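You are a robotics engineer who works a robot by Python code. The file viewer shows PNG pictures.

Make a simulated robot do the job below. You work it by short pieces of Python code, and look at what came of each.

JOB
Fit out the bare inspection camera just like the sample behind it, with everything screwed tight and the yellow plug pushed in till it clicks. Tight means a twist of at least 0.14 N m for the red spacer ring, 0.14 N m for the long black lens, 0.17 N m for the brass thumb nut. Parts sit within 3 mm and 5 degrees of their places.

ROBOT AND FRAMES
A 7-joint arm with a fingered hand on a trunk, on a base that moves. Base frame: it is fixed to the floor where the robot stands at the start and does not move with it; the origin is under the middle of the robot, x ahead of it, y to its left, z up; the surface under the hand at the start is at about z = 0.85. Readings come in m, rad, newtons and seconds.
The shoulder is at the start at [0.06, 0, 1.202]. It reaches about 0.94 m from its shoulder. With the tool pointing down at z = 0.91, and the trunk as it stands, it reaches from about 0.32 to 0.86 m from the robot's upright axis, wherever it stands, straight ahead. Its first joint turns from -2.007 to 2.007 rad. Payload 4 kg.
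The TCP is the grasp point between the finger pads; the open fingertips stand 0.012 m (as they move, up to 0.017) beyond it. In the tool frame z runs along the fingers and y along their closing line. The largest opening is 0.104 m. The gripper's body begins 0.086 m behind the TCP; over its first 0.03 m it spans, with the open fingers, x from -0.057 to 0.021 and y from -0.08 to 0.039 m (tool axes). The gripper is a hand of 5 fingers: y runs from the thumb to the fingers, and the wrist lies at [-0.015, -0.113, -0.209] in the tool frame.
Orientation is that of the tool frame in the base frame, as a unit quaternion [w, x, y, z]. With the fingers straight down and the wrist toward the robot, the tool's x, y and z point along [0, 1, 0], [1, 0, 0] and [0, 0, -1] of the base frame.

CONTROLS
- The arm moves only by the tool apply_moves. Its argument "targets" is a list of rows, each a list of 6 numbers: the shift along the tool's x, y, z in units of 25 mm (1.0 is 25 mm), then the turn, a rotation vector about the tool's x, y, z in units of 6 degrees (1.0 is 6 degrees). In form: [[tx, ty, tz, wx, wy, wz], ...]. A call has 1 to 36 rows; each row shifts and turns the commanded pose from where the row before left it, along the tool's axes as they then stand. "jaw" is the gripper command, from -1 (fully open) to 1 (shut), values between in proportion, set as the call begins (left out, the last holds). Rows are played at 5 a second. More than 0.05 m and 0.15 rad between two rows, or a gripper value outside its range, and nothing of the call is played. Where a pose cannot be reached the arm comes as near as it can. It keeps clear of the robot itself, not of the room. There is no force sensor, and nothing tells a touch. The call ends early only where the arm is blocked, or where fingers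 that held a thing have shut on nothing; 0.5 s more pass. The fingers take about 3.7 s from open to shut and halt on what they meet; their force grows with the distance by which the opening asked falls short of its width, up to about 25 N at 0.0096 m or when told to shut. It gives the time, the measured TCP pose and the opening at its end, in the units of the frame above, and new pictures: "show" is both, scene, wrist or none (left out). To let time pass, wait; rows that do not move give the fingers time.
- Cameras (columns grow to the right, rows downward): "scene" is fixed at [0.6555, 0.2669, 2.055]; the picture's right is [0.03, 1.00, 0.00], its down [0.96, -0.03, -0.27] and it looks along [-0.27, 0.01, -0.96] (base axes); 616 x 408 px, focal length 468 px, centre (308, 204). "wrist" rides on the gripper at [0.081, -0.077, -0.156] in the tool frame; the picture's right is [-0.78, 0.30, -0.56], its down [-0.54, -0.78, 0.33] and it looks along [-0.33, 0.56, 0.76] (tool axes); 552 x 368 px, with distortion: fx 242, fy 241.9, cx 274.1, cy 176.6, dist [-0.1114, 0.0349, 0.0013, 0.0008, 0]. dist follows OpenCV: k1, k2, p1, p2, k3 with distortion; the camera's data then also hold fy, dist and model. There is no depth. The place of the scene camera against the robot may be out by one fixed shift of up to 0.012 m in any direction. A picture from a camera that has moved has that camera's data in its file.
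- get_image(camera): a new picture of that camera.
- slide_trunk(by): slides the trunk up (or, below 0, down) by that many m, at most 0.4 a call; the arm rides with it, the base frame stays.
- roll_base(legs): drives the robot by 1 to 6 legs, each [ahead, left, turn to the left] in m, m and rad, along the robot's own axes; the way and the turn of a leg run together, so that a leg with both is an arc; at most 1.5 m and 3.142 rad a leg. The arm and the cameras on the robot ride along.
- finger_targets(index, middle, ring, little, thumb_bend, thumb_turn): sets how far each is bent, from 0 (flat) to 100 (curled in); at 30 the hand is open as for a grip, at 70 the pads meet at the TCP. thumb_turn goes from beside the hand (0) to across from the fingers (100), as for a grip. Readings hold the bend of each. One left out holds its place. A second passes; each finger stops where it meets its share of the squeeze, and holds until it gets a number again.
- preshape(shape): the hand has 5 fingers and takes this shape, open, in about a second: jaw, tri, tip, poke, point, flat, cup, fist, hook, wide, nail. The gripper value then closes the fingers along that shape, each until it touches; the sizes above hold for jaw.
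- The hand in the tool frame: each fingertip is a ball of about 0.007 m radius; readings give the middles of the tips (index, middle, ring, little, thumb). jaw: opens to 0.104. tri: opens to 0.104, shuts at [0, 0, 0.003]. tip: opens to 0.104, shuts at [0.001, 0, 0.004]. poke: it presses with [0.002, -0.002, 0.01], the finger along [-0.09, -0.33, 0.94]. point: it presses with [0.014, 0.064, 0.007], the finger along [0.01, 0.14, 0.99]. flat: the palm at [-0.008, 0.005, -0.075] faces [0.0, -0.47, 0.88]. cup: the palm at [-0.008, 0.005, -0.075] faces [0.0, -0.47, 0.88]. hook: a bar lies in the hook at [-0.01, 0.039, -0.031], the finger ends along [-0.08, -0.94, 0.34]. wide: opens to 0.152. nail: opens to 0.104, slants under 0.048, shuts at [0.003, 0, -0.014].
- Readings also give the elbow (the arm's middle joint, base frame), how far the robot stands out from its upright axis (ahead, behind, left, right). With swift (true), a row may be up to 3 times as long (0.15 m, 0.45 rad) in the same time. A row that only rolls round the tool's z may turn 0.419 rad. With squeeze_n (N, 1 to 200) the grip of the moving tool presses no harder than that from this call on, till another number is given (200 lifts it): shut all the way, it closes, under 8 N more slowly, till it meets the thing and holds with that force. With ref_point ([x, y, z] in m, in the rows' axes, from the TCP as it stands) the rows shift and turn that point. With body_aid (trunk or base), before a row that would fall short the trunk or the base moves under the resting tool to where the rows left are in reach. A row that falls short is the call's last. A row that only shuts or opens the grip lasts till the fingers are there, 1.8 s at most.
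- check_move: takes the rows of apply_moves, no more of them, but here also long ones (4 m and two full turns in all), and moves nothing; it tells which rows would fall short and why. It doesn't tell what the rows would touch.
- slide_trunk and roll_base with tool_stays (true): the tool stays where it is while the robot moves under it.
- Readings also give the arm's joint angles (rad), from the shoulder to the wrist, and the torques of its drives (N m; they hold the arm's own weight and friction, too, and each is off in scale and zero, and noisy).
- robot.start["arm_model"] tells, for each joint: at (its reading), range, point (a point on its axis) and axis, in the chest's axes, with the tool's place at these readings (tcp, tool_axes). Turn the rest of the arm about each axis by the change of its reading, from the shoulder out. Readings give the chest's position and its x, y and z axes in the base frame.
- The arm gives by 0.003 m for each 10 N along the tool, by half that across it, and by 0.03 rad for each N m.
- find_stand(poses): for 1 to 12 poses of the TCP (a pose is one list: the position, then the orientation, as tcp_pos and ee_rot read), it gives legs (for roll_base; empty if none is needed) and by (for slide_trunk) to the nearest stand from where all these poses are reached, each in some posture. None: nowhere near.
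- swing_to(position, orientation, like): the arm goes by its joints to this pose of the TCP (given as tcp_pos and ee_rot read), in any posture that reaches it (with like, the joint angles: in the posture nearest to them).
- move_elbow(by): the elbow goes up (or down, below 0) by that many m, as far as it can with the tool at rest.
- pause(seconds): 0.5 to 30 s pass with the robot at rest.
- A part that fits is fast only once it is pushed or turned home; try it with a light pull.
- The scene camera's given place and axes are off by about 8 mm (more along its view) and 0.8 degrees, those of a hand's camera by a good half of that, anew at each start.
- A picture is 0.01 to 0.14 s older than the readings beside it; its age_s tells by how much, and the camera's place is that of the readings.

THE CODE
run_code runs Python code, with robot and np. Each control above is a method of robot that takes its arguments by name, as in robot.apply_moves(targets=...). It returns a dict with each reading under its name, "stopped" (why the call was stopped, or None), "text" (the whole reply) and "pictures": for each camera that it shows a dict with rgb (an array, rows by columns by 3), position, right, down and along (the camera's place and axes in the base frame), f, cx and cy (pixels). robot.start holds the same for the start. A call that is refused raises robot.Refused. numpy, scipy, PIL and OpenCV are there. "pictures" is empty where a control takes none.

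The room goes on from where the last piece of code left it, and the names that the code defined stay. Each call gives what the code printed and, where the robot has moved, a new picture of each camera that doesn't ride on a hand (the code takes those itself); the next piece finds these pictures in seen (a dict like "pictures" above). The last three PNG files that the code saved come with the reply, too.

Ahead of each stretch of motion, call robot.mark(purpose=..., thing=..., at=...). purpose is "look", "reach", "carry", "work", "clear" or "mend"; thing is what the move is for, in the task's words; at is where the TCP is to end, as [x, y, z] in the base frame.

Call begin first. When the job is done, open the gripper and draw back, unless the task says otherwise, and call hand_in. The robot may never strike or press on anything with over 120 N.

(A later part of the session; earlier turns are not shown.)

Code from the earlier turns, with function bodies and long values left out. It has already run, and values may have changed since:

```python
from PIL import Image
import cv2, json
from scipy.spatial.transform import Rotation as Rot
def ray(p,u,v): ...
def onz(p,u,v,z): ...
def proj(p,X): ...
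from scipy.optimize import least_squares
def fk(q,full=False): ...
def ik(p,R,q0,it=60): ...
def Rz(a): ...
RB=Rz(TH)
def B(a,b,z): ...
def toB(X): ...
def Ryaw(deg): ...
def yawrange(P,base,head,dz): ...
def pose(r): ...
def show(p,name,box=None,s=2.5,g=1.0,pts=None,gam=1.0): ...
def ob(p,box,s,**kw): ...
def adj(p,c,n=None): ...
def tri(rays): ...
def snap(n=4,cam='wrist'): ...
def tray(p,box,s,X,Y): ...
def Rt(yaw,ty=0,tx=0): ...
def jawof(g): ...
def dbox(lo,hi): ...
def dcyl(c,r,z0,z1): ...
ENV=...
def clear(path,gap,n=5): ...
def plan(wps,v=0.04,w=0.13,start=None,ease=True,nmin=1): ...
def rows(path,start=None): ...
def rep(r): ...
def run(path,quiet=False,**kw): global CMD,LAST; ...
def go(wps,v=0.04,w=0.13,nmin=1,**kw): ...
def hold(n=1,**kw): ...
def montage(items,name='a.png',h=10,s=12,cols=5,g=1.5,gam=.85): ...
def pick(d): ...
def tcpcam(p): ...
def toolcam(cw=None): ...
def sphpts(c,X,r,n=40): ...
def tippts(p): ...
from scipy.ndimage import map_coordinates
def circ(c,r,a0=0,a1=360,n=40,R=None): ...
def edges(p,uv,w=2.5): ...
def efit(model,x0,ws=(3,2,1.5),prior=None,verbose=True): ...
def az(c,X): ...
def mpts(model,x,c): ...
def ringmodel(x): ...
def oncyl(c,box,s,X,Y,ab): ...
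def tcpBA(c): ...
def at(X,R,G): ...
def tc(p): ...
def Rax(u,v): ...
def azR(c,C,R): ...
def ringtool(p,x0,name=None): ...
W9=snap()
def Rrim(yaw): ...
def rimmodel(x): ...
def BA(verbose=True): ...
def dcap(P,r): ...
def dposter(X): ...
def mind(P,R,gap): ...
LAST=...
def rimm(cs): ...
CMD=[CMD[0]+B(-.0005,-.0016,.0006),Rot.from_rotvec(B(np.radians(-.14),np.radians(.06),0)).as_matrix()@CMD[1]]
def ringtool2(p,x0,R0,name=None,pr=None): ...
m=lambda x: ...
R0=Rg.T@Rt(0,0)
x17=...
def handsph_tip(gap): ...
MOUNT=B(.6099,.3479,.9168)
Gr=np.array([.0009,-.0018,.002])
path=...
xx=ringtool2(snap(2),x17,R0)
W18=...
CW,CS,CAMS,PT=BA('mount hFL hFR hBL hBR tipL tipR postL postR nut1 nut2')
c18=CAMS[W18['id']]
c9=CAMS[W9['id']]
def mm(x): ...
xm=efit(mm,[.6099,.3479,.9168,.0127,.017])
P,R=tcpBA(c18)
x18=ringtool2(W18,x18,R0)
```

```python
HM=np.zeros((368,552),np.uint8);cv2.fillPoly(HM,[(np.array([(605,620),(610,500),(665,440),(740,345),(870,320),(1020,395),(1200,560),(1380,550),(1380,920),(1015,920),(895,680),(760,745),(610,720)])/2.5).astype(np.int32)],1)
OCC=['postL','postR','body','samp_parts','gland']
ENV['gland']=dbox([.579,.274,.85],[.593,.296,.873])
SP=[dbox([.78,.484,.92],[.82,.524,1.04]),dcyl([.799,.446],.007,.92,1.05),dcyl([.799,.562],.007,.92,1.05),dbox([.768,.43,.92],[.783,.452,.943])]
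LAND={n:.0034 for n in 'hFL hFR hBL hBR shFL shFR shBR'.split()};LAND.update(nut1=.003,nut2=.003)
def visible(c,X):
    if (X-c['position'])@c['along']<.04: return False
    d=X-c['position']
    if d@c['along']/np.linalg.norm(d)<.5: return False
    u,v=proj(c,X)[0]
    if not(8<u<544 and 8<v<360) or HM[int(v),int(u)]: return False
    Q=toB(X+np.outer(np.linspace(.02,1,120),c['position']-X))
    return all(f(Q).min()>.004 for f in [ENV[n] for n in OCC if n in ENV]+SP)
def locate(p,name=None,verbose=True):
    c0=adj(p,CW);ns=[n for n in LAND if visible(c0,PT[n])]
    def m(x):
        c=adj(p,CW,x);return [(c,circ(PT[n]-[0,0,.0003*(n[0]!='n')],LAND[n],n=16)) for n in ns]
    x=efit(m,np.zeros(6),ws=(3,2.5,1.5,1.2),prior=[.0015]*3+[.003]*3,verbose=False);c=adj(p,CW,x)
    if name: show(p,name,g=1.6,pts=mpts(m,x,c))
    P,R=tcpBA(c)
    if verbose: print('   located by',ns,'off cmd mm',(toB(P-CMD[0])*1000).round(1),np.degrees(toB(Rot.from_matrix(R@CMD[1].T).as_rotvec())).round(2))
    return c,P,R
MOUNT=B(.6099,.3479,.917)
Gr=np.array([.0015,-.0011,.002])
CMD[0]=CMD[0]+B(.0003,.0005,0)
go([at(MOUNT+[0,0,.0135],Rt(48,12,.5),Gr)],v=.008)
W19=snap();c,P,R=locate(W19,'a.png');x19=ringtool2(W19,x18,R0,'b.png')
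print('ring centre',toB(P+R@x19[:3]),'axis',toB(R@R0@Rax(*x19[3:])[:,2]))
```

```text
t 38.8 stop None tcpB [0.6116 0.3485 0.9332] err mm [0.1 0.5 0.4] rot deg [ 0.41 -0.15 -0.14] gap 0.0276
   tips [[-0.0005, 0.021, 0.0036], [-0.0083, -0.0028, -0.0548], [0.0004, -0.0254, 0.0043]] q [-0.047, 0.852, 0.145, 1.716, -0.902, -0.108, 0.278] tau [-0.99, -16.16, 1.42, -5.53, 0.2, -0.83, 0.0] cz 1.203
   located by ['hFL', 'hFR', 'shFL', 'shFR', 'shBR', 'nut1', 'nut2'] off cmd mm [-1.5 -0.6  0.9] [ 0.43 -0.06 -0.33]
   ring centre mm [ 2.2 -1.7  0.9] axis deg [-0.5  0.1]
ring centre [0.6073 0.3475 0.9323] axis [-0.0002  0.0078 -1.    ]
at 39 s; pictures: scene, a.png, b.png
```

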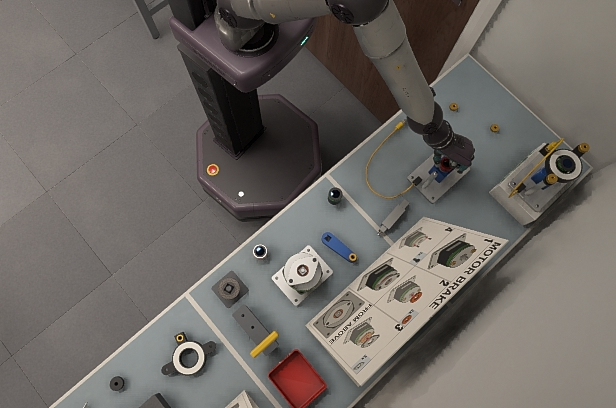

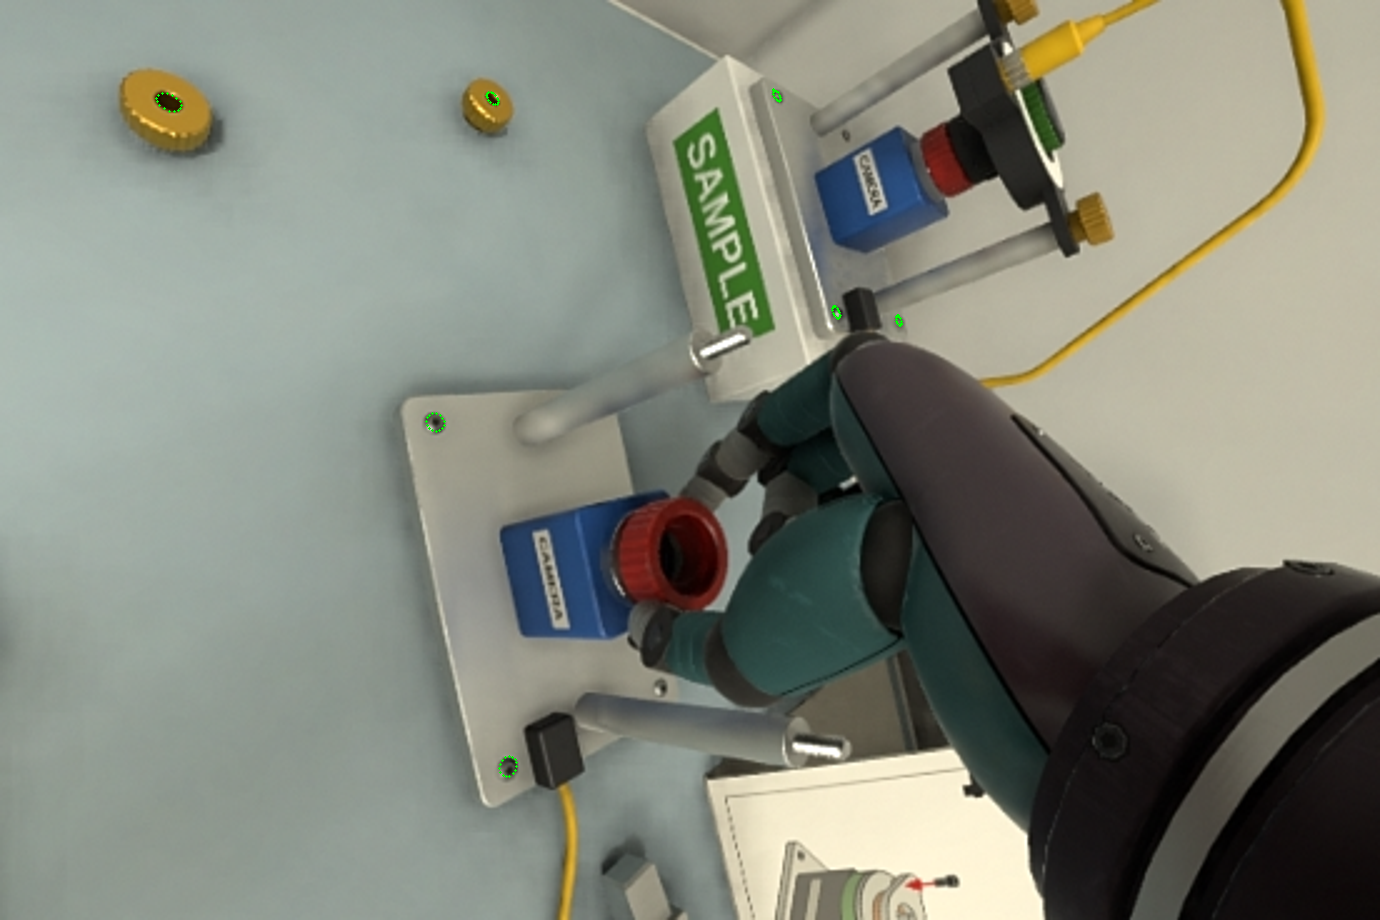

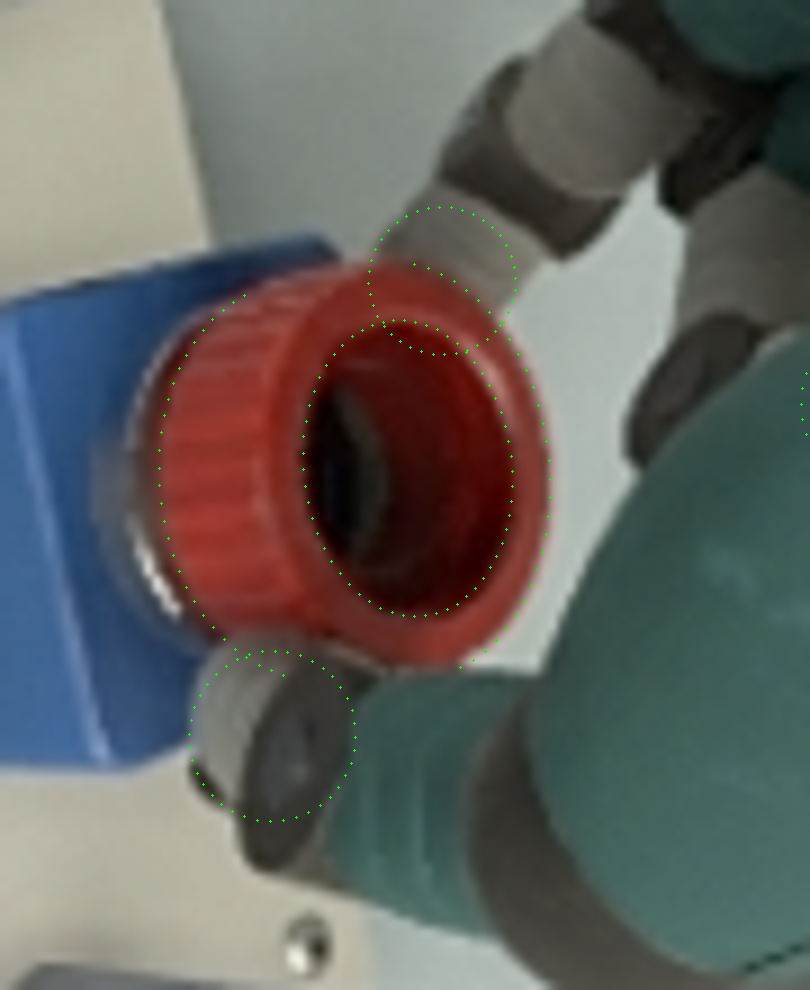

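```python
CMD[0]=CMD[0]+B(-.0013,-.0003,.0007);Gr=np.array([.0016,-.0012,.002])
run([at(MOUNT+[0,0,z],Rt(48,12,.3),Gr) for z in(.013,.011,.0095,.0082)])
W20=snap();c,P,R=locate(W20);x20=ringtool2(W20,x19,R0,'b.png')
print('ring centre',toB(P+R@x20[:3]),toB(P+R@Gr),'axis',toB(R@R0@Rax(*x20[3:])[:,2]))
```

```text
t 40.0 stop None tcpB [0.6132 0.3487 0.9283] err mm [1.7 0.7 0.8] rot deg [ 0.29 -0.03 -0.41] gap 0.0294
   tips [[-0.0004, 0.02, 0.0045], [-0.0083, -0.0028, -0.0548], [-0.001, -0.0256, 0.0034]] q [-0.054, 0.866, 0.136, 1.705, -0.899, -0.115, 0.276] tau [-1.17, -14.98, 1.25, -5.53, 0.16, -0.75, 0.01] cz 1.203
   located by ['hFL', 'hFR', 'shFL', 'shFR', 'shBR', 'nut1', 'nut2'] off cmd mm [ 0.4 -1.   1.9] [ 0.41  0.15 -0.38]
   ring centre mm [ 4.6 -4.1 -3.3] axis deg [1.3 1.1]
ring centre [0.6053 0.3474 0.9317] [0.6103 0.3469 0.9271] axis [-0.0357 -0.0004 -0.9994]
at 40 s; pictures: scene, b.png
```

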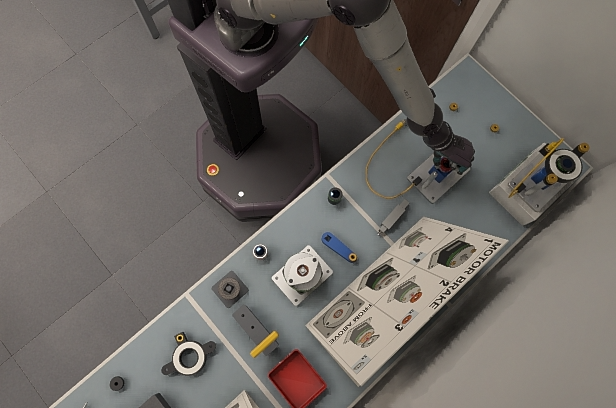

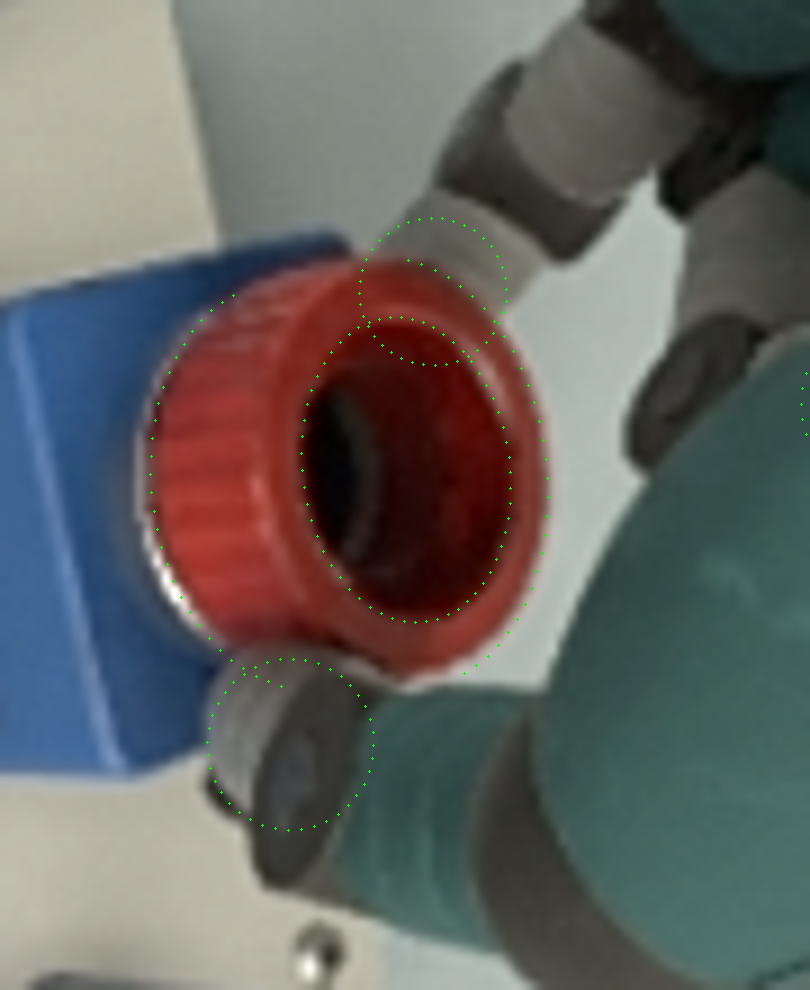

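```python
def redimg(c):
    a=np.asarray(c['rgb'],float);q=dict(c);q['rgb']=np.repeat(np.clip(a[...,0]-a[...,1],0,255)[...,None],3,2);return q
def ringworld(c,x0,name=None,prior=None):
    cr=redimg(c)
    def m(x):
        R=RB@Rax(*x[3:5]);C=B(*x[:3])+R[:,2]*.0063;a=azR(c,C,R)
        return [(cr,circ(C,.0176,a+100,a+260,30,R)),(c,circ(C,.0127,R=R,n=60)),(cr,circ(C-R[:,2]*.0123,.0176,a-70,a+55,30,R))]
    x=efit(m,x0,prior=prior,verbose=False)
    if name: show(c,name,(230,170,320,280),9,1.8,pts=np.vstack([mpts(m,x,c),proj(c,circ(MOUNT,.017,az(c,MOUNT)-80,az(c,MOUNT)+80,10))]),gam=.8)
    print('   ring',x[:3],'tilt deg',np.degrees(x[3:]).round(1));return x
c19,_,_=locate(W19,verbose=False)
ringworld(c19,[.608,.3475,.9315,0,0])
xw=ringworld(c,[.6099,.3479,.927,0,0],'a.png')
xw=ringworld(c,[.6099,.3479,.927,0,0],'b.png',prior=[1e-5,1,1,1,1])
```

```text
ring [0.6047 0.3477 0.9349] tilt deg [-0.3  1.1]
   ring [0.6059 0.3475 0.9311] tilt deg [0.  1.6]
   ring [0.6099 0.347  0.9272] tilt deg [ 0.3 -1.1]
at 40 s; pictures: a.png, b.png
```

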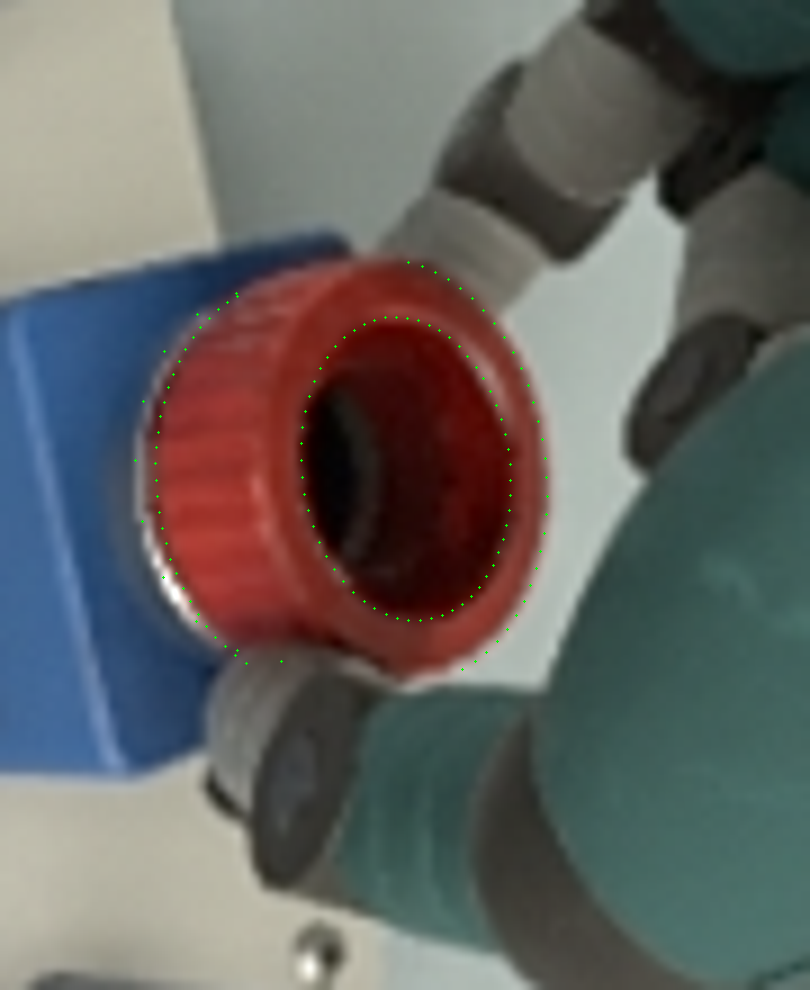

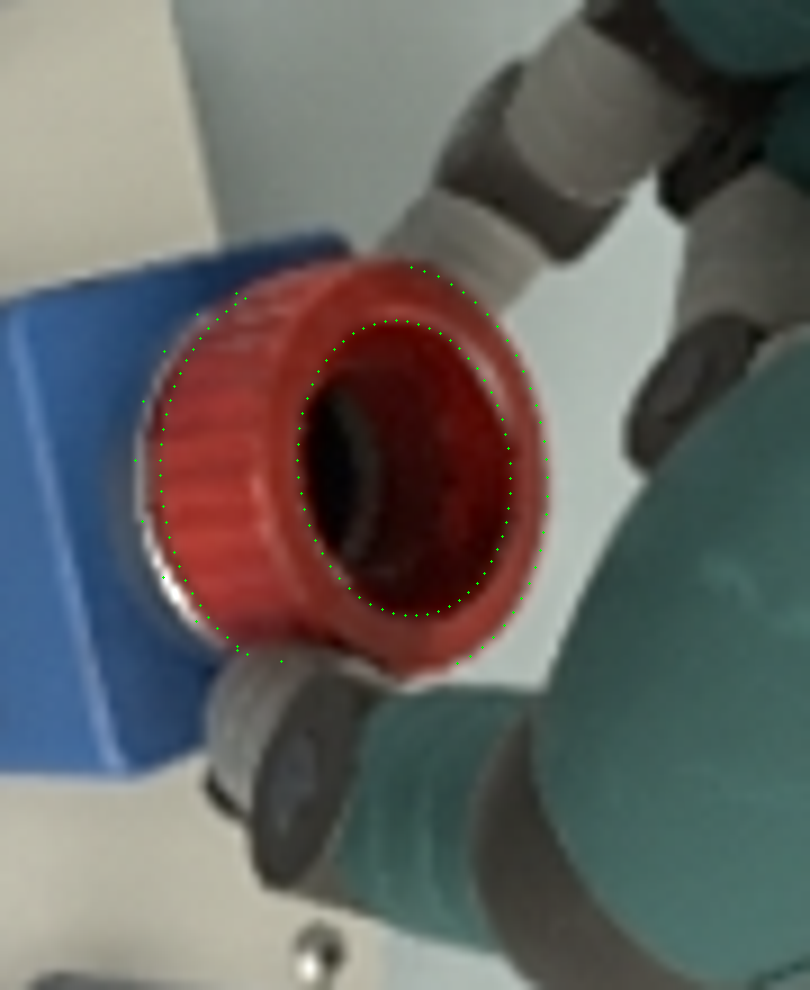

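```python
def arc(C,G,y0,y1,ty,tx=0,dz=0,step=8):
    n=max(1,int(np.ceil(abs(y1-y0)/step)));
    if n>2:
        n+=1;wt=np.ones(n);wt[0]=.5;wt[-1]=.5
    else: wt=np.ones(n)
    t=np.cumsum(wt)/wt.sum()
    return [at(np.array(C)+[0,0,dz*s],Rt(y0+(y1-y0)*s,ty,tx),G) for s in t]
def ringworld(c,x0,name=None,prior=None):
    cr=redimg(c)
    def m(x):
        R=RB@Rax(*x[3:5]);C=B(*x[:3])+R[:,2]*.0064;a=azR(c,C,R)
        return [(cr,circ(C,.0179,a+100,a+260,30,R)),(c,circ(C,.0128,R=R,n=60)),(cr,circ(C-R[:,2]*.0127,.0179,a-70,a+55,30,R))]
    x=efit(m,x0,prior=prior,verbose=False)
    if name: show(c,name,(230,170,320,280),9,1.8,pts=np.vstack([mpts(m,x,c),proj(c,circ(MOUNT,.017,az(c,MOUNT)-80,az(c,MOUNT)+80,10))]),gam=.8)
    print('   ring',x[:3],'tilt deg',np.degrees(x[3:]).round(1));return x
robot.mark(purpose='work',thing='red spacer ring',at=CMD[0].tolist())
path=arc(MOUNT+[0,0,.0082],Gr,48,-78,12,.3);clear(path,.032,4)
print(robot.check_move(targets=rows(path))['text'][:100])
run(path[:7]);W21=snap();c,P,R=locate(W21);ringworld(c,[.6099,.3479,.927,0,0],'a.png');ringworld(c,[.6099,.3479,.927,0,0],prior=[1e-5,1e-5,1,1,1])
```

```text
clear body (0.0055, 12, [0.0, 0.023, 0.004])
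  clear studR (0.0058, 9, [-0.044, 0.017, -0.036])
  clear postR (0.0066, 12, [-0.029, 0.025, -0.026])
  clear studL (0.0097, 0, [0.01, 0.031, -0.057])
every row is in reach
fingertips at the last pose, as now bent (base frame): [[0.263, 0.644, 0.923],
t 42.0 stop None tcpB [0.6124 0.348  0.9277] err mm [1.3 1.3 0.2] rot deg [ 0.08 -0.14 -0.01] gap 0.0289
   tips [[-0.0004, 0.02, 0.0045], [-0.0083, -0.0028, -0.0548], [-0.001, -0.0256, 0.0034]] q [-0.812, 1.03, -0.646, 1.607, -0.079, 0.218, 0.756] tau [-1.4, -15.76, -3.26, -6.08, 0.16, -1.05, 0.24] cz 1.2029
   located by ['hFL', 'hBL', 'shFR'] off cmd mm [ 1.4 -0.7  0.2] [-0.03 -0.02  0.12]
   ring [0.6094 0.349  0.9287] tilt deg [1.3 1.2]
   ring [0.6099 0.3479 0.9275] tilt deg [0.6 1. ]
at 42 s; pictures: scene, a.png
```

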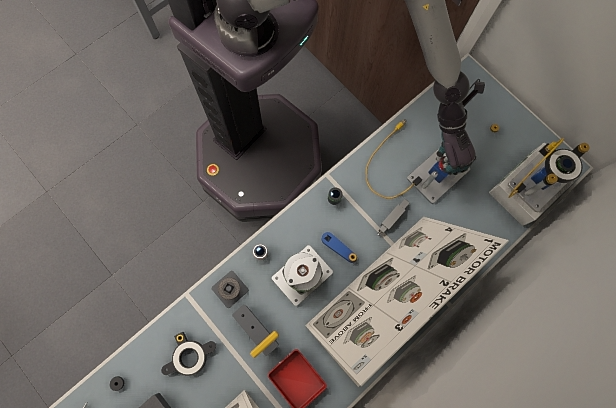

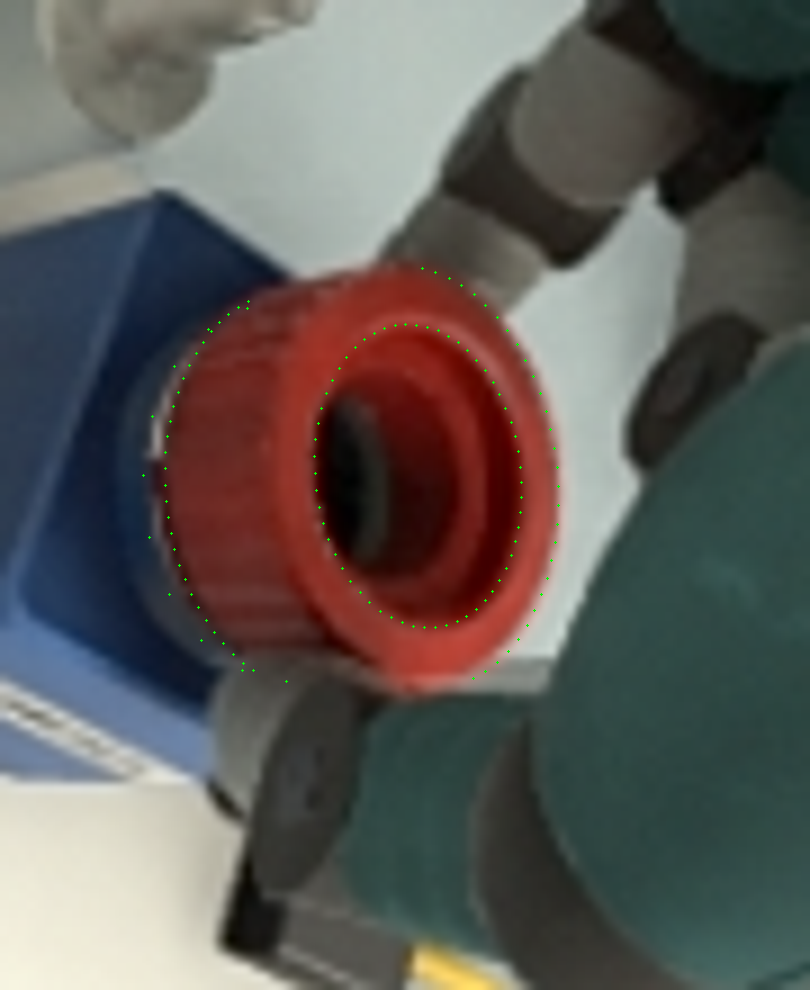

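```python
run(path[7:]);W22=snap();c,P,R=locate(W22,'b.png');ringworld(c,[.6099,.3479,.927,0,0],'a.png');ringworld(c,[.6099,.3479,.927,0,0],prior=[1e-5,1e-5,1,1e-5,1e-5])
```

```text
t 44.5 stop None tcpB [0.6094 0.348  0.9272] err mm [ 0.4  1.5 -0.3] rot deg [-0.09  0.   -0.02] gap 0.0279
   tips [[-0.0004, 0.0213, 0.0041], [-0.0083, -0.0028, -0.0548], [-0.0006, -0.0235, 0.0031]] q [-0.733, 1.346, -0.826, 0.951, 0.239, 1.374, 1.663] tau [-0.34, -18.78, -3.89, -5.62, -0.3, -0.47, 0.22] cz 1.2014
   located by ['hFL', 'hBL', 'hBR'] off cmd mm [-0.7  1.   0.1] [ 0.07 -0.01  0.01]
   ring [0.6111 0.3501 0.9298] tilt deg [ 0.8 -1.8]
   ring [0.6099 0.3479 0.9276] tilt deg [-0. -0.]
at 45 s; pictures: scene, b.png, a.png
```

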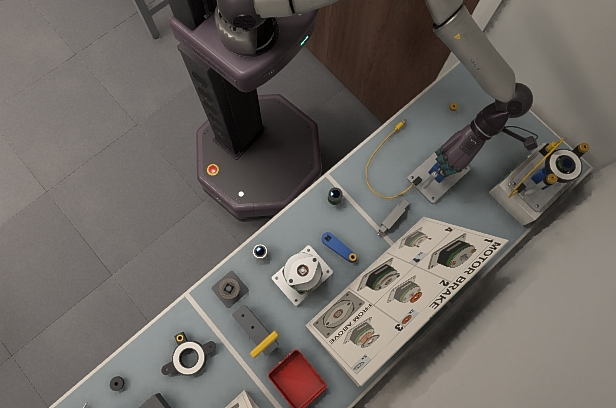

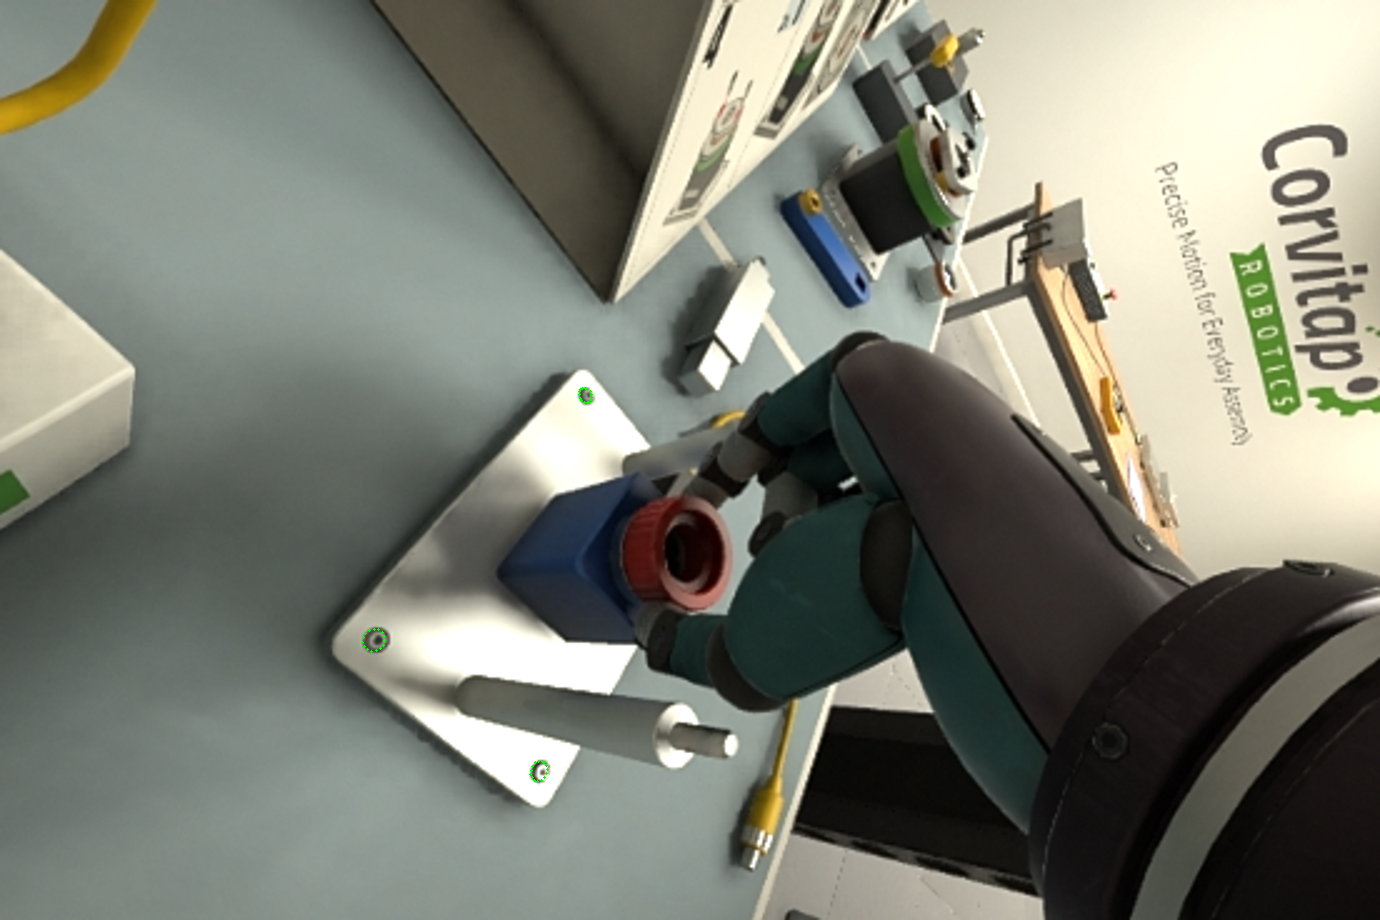

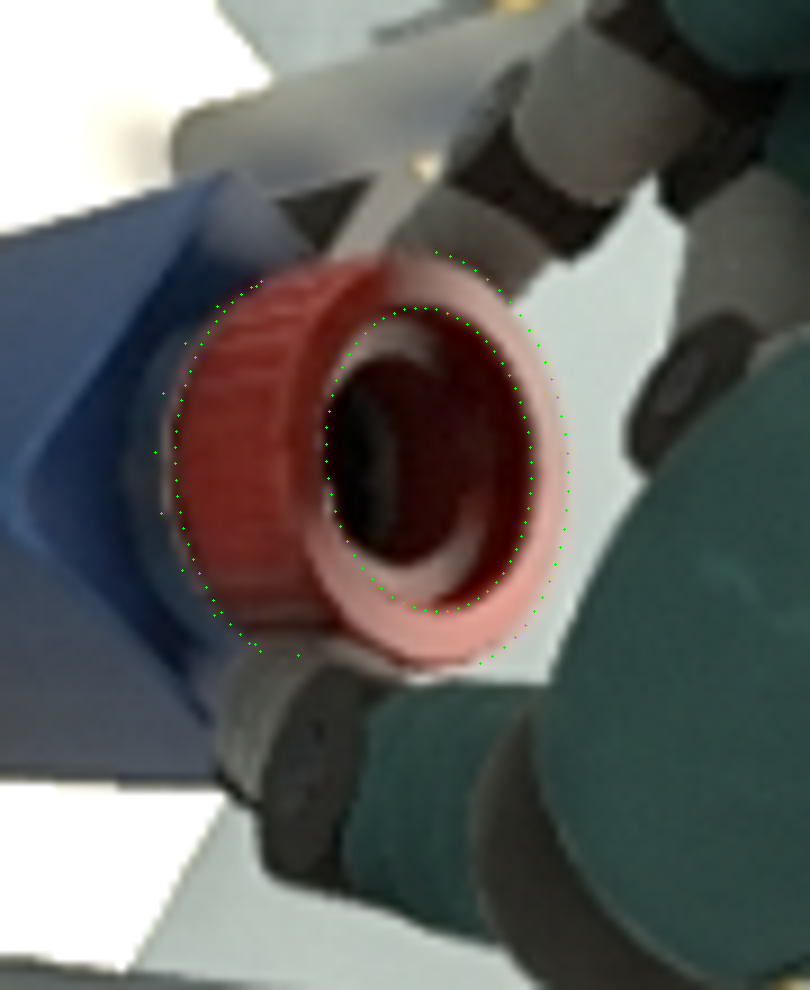

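```python
Gs=np.array([.0003,-.0016,.0030])
def axisfit(p,z0,name=None):
    c,P,R=locate(p);x=ringworld(c,[.6099,.3479,z0,0,0],name,prior=[1e-5,1e-5,1,1e-5,1e-5]);print('   in tool mm',(R.T@(B(*x[:3])-P)*1000).round(1));return x[2]
run([tuple(CMD)]+arc(MOUNT+[0,0,.0085],Gs,-78,48,12,step=8.4),jaw=jawof(.044))
W23=snap();zr=axisfit(W23,.927,'a.png');c,_,_=locate(W23,verbose=False);ringworld(c,[.6099,.3479,.927,0,0]);axisfit(W20,.927)
```

```text
t 49.1 stop None tcpB [0.6121 0.3499 0.9265] err mm [ 1.3  0.6 -2. ] rot deg [-0.19 -0.22  0.11] gap 0.0443
   tips [[0.0006, 0.0294, 0.0037], [-0.008, -0.0043, -0.0471], [0.0, -0.0301, 0.003]] q [-0.073, 0.86, 0.119, 1.714, -0.869, -0.127, 0.251] tau [-0.27, -16.28, 1.87, -5.97, 0.07, -0.69, 0.05] cz 1.2022
   located by ['hFL', 'hFR', 'shFL', 'shFR', 'shBR', 'nut1', 'nut2'] off cmd mm [-0.9 -0.1 -1.1] [ 0.06 -0.12 -0.06]
   ring [0.6099 0.3479 0.9257] tilt deg [0. 0.]
   in tool mm [-0.6 -1.   1.8]
   ring [0.6082 0.3478 0.9274] tilt deg [0.3 1.2]
   located by ['hFL', 'hFR', 'shFL', 'shFR', 'shBR', 'nut1', 'nut2'] off cmd mm [ 1.2 -2.3  0.9] [ 0.19  0.35 -0.44]
   ring [0.6099 0.3479 0.9271] tilt deg [0. 0.]
   in tool mm [ 2.6 -0.7  1.8]
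at 49 s; pictures: scene, a.png
```

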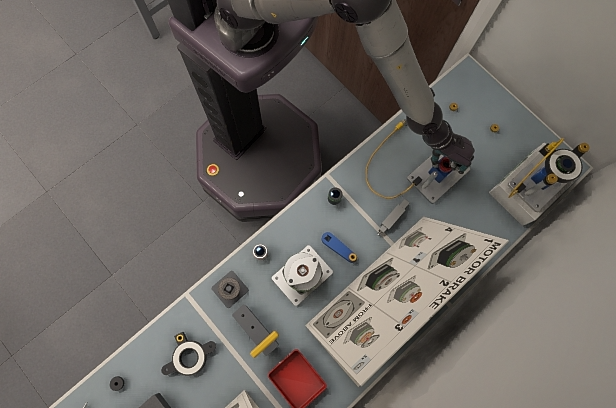

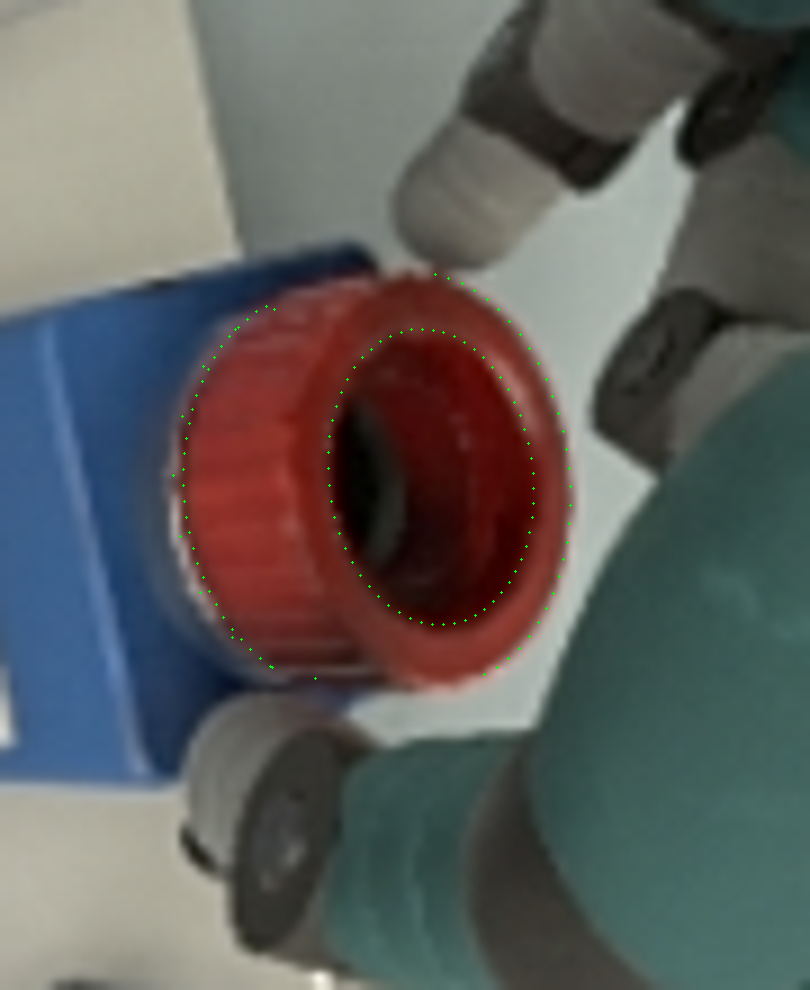

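```python
def strip(ps,name,box=(235,180,315,280),s=4.5,g=1.8,gam=.8,cols=4):
    t=[show(p,None,box,s,g,gam=gam) for p in ps]
    cols=min(cols,len(t))
    while len(t)%cols: t.append(t[0]*0)
    Image.fromarray(np.vstack([np.hstack(t[i:i+cols]) for i in range(0,len(t),cols)])).save(name)
C=MOUNT+[0,0,.0085]
hold(1,jaw=1,squeeze_n=9);ps=[snap()]
path=arc(C,Gs,48,-78,12,dz=-.0008)
for seg in(path[:8],path[8:]):
    run(seg);ps.append(snap());axisfit(ps[-1],.9257)
    if LAST['stopped'] or abs(LAST['fingertips'][0][0]-LAST['fingertips'][4][0])>.006: break
strip(ps,'a.png',s=5.5)
```

```text
t 50.8 stop None tcpB [0.6107 0.3489 0.9281] err mm [-0.1 -0.4 -0.4] rot deg [-0.18 -0.07 -0.13] gap 0.0308
   tips [[-0.0006, 0.0197, 0.0037], [-0.0075, -0.0044, -0.0528], [0.0001, -0.0249, 0.0032]] q [-0.072, 0.862, 0.12, 1.714, -0.869, -0.126, 0.251] tau [-0.98, -16.69, 1.77, -4.95, 0.14, -0.78, 0.06] cz 1.2022
t 53.0 stop None tcpB [0.6117 0.3478 0.9271] err mm [ 0.2 -0.2 -1. ] rot deg [0.18 0.15 0.07] gap 0.0286
   tips [[0.0003, 0.0208, 0.0042], [-0.0086, -0.0031, -0.0592], [0.0009, -0.0242, 0.0031]] q [-0.866, 1.073, -0.71, 1.566, 0.002, 0.326, 0.838] tau [-0.9, -16.43, -4.68, -4.83, -0.12, -0.25, 0.13] cz 1.2014
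   located by ['hFL', 'hBL', 'shFR'] off cmd mm [-0.7 -0.6 -0.9] [0.21 0.06 0.01]
   ring [0.6099 0.3479 0.9271] tilt deg [ 0. -0.]
   in tool mm [ 0.4 -1.1  0. ]
t 55.4 stop None tcpB [0.6108 0.3472 0.927 ] err mm [ 0.2  0.8 -0.7] rot deg [ 0.3  -0.07  0.16] gap 0.03
   tips [[0.0004, 0.02, 0.0049], [-0.0086, -0.0031, -0.0592], [0.0001, -0.0252, 0.0029]] q [-0.745, 1.361, -0.866, 0.951, 0.281, 1.374, 1.644] tau [-0.92, -20.13, -4.38, -5.64, -0.45, 0.02, 0.1] cz 1.2014
   located by ['hFL', 'hBL', 'hBR'] off cmd mm [-0.4  0.7 -0.6] [ 0.32 -0.01  0.08]
   ring [0.6099 0.3479 0.9275] tilt deg [-0. -0.]
   in tool mm [-0.1 -0.8 -0.4]
at 55 s; pictures: scene, a.png
```

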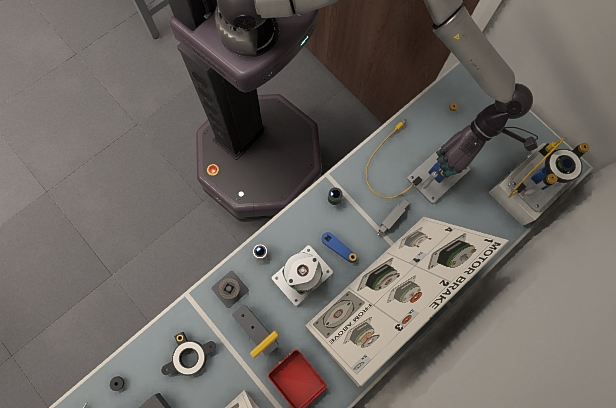

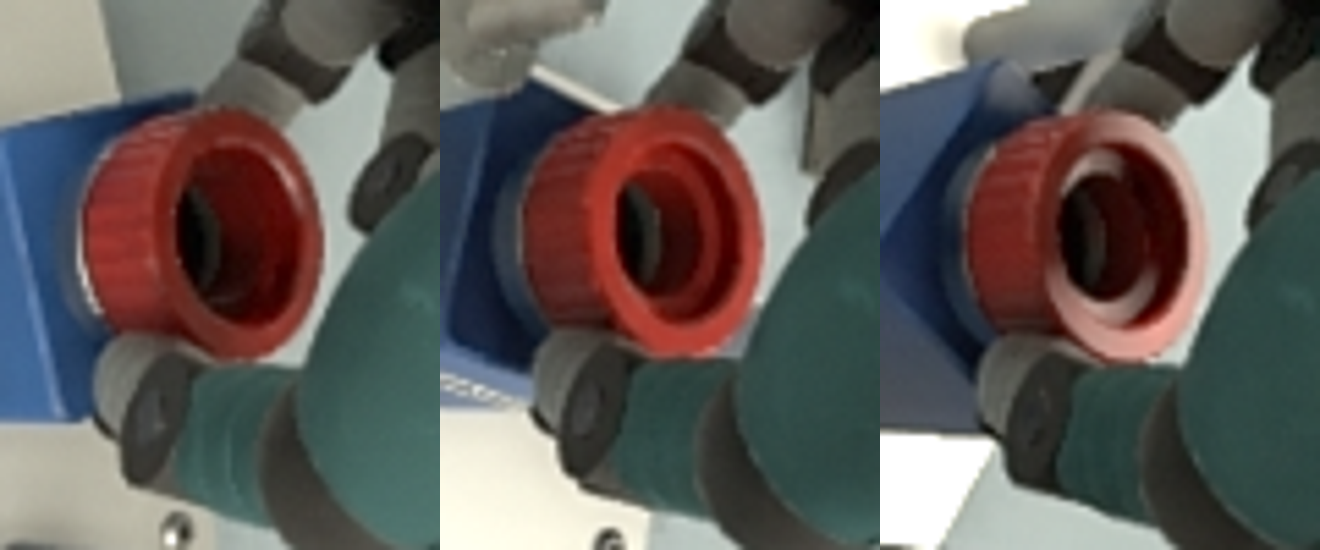

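```python
def shiftfit(pa,pb,mask,x0=(0,0)):
    A=cv2.GaussianBlur(np.asarray(pa['rgb'],np.float32),(0,0),.8);Bq=cv2.GaussianBlur(np.asarray(pb['rgb'],np.float32),(0,0),.8)
    v,u=np.nonzero(mask)
    def f(x): return np.concatenate([map_coordinates(Bq[...,k],[v+x[1],u+x[0]],order=1)*x[2]-A[v,u,k] for k in range(3)])
    best=min([(np.abs(f([i,j,1])).mean(),i,j) for i in range(-5,6) for j in range(-4,5)])
    s=least_squares(f,[best[1]+.01,best[2]+.01,1],loss='soft_l1',f_scale=4,diff_step=None,jac='3-point',x_scale=[1,1,.1]) if False else least_squares(lambda y:f(y-10).astype(float),np.array([best[1],best[2],1.])+10,loss='soft_l1',f_scale=4,diff_step=2e-3)
    return s.x[:2]-10
def colmask(p,kind,box=(190,180,300,270),grow=5):
    a=np.asarray(p['rgb'],float);m=np.zeros(a.shape[:2],bool);m[box[1]:box[3],box[0]:box[2]]=1
    k={'red':(a[...,0]>1.6*a[...,1])&(a[...,0]>15),'blue':(a[...,2]>1.3*a[...,0])&(a[...,2]>1.15*a[...,1])}[kind]&m
    k=cv2.morphologyEx(k.astype(np.uint8),cv2.MORPH_OPEN,np.ones((3,3)))
    return cv2.dilate(k,np.ones((grow,grow)))>0
def reldrop(pa,pb):
    mb=colmask(pa,'blue')&~colmask(pa,'red',grow=9)&(HM==0);mr=colmask(pa,'red',grow=3)
    sb=shiftfit(pa,pb,mb);sr=shiftfit(pa,pb,mr);c=adj(pa,CW);g=(proj(c,MOUNT+[0,0,.011])-proj(c,MOUNT+[0,0,.01]))[0]
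    print('body',sb,'ring',sr,'dz mm',((sr-sb)@g/(g@g)).round(2))
reldrop(W20,W23);reldrop(W23,ps[0]);reldrop(W22,ps[2])
strip([W20,W23,W22,ps[2]],'a.png',box=(215,185,300,260),s=8,cols=2)
STK=[ps]
```

```text
body [2.8447 0.9361] ring [2.4824 1.2948] dz mm -0.46
body [ 0.0903 -0.4827] ring [ 0.3271 -0.656 ] dz mm 0.29
body [1.2272 1.5782] ring [1.434  1.8865] dz mm 0.19
at 55 s; pictures: a.png
```

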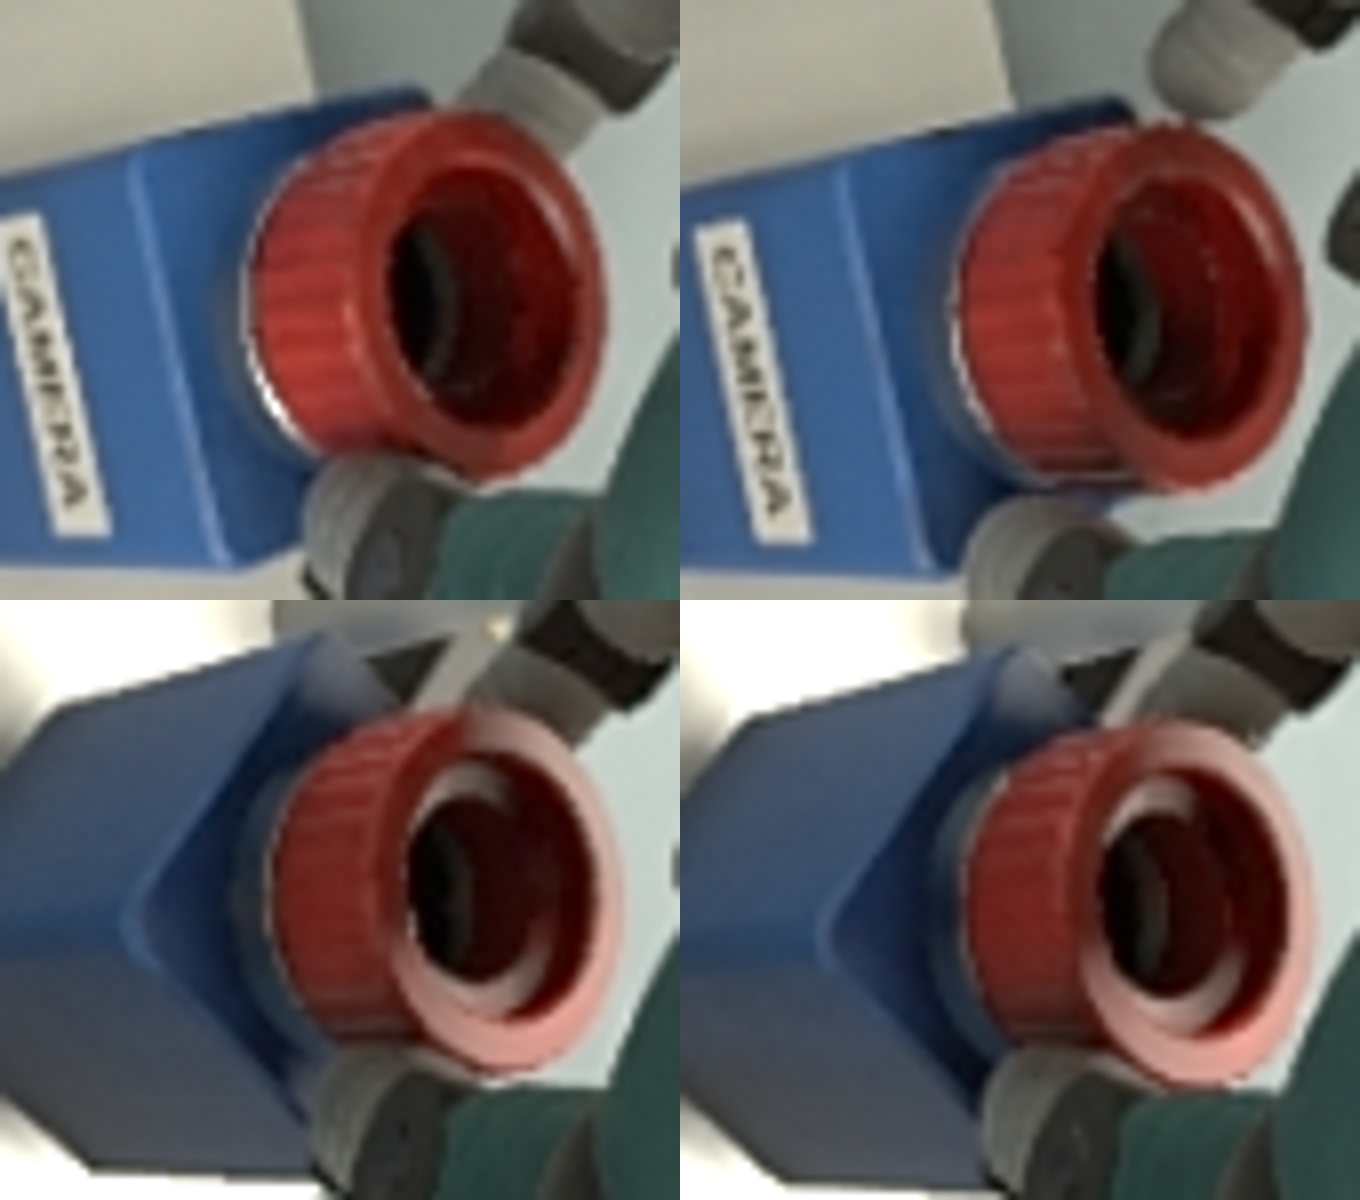

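```python
base=CMD[0].copy()
run([(base+[0,0,.0015],CMD[1]),(base+[0,0,.003],CMD[1])]);W24=snap();reldrop(ps[2],W24);axisfit(W24,.928)
strip([ps[2],W24],'a.png',box=(215,175,310,280),s=7,cols=2)
```

```text
t 56.1 stop None tcpB [0.6109 0.3471 0.9276] err mm [ 0.3  0.7 -3.1] rot deg [0.23 0.06 0.27] gap 0.0291
   tips [[0.0004, 0.02, 0.0049], [-0.0086, -0.0031, -0.0592], [0.0001, -0.0252, 0.0029]] q [-0.745, 1.36, -0.867, 0.949, 0.279, 1.377, 1.642] tau [-0.44, -22.43, -5.69, -5.88, -1.05, 0.1, 0.1] cz 1.2014
body [-0.4821 -0.0515] ring [-0.5751 -0.1288] dz mm -0.09
   located by ['hFL', 'hBL', 'hBR'] off cmd mm [-0.7  1.  -3.1] [ 0.32 -0.03  0.24]
   ring [0.6099 0.3479 0.9274] tilt deg [-0. -0.]
   in tool mm [ 0.1 -0.5  0.2]
at 56 s; pictures: scene, a.png
```

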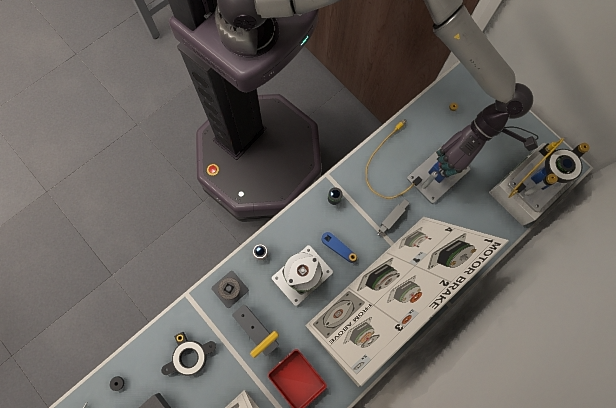

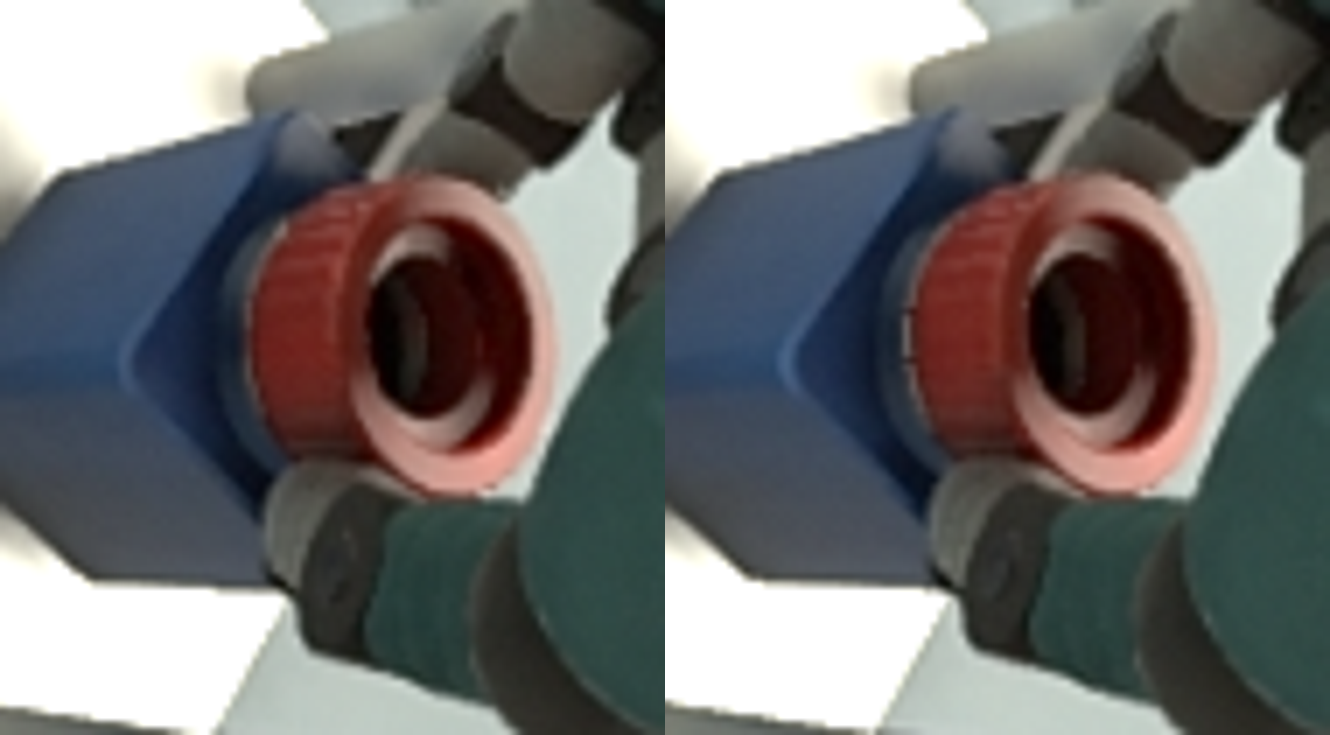

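```python
def tz(r):
    q=np.array(r['joint angles']);p,R,pts,axs=fk(q,True);J=np.r_[np.cross(axs,p-pts).T,axs.T];return J
def ringcycle(zc,sq=9):
    C=MOUNT+[0,0,zc]
    run([at(C,Rt(-78,12),Gs)]+arc(C,Gs,-78,48,12,step=8.4),jaw=jawof(.044),quiet=True)
    if LAST['stopped']: return None
    ps=[snap(3)]
    hold(1,jaw=1,squeeze_n=sq,quiet=True);ps.append(snap(3))
    run(arc(C,Gs,48,-78,12,dz=-.0008,step=8.4));ps.append(snap(3))
    STK.append(ps);reldrop(W23,ps[0]);reldrop(W22,ps[-1]);return ps
ps=ringcycle(.0085);strip(ps,'a.png',s=5.5)
```

```text
t 65.5 stop None tcpB [0.6094 0.3467 0.9249] err mm [-1.2  0.3 -2.8] rot deg [ 0.12 -0.27  0.03] gap 0.0284
   tips [[0.0007, 0.0195, 0.0041], [-0.0087, -0.0038, -0.0586], [0.0002, -0.0253, 0.0028]] q [-0.757, 1.375, -0.901, 0.953, 0.314, 1.375, 1.632] tau [-0.6, -18.66, -4.1, -3.93, -0.41, 0.67, 0.05] cz 1.2017
body [ 1.3204 -0.11  ] ring [ 1.0517 -0.2977] dz mm -0.28
body [1.717  1.6892] ring [2.0345 1.8276] dz mm 0.34
at 66 s; pictures: scene, a.png
```

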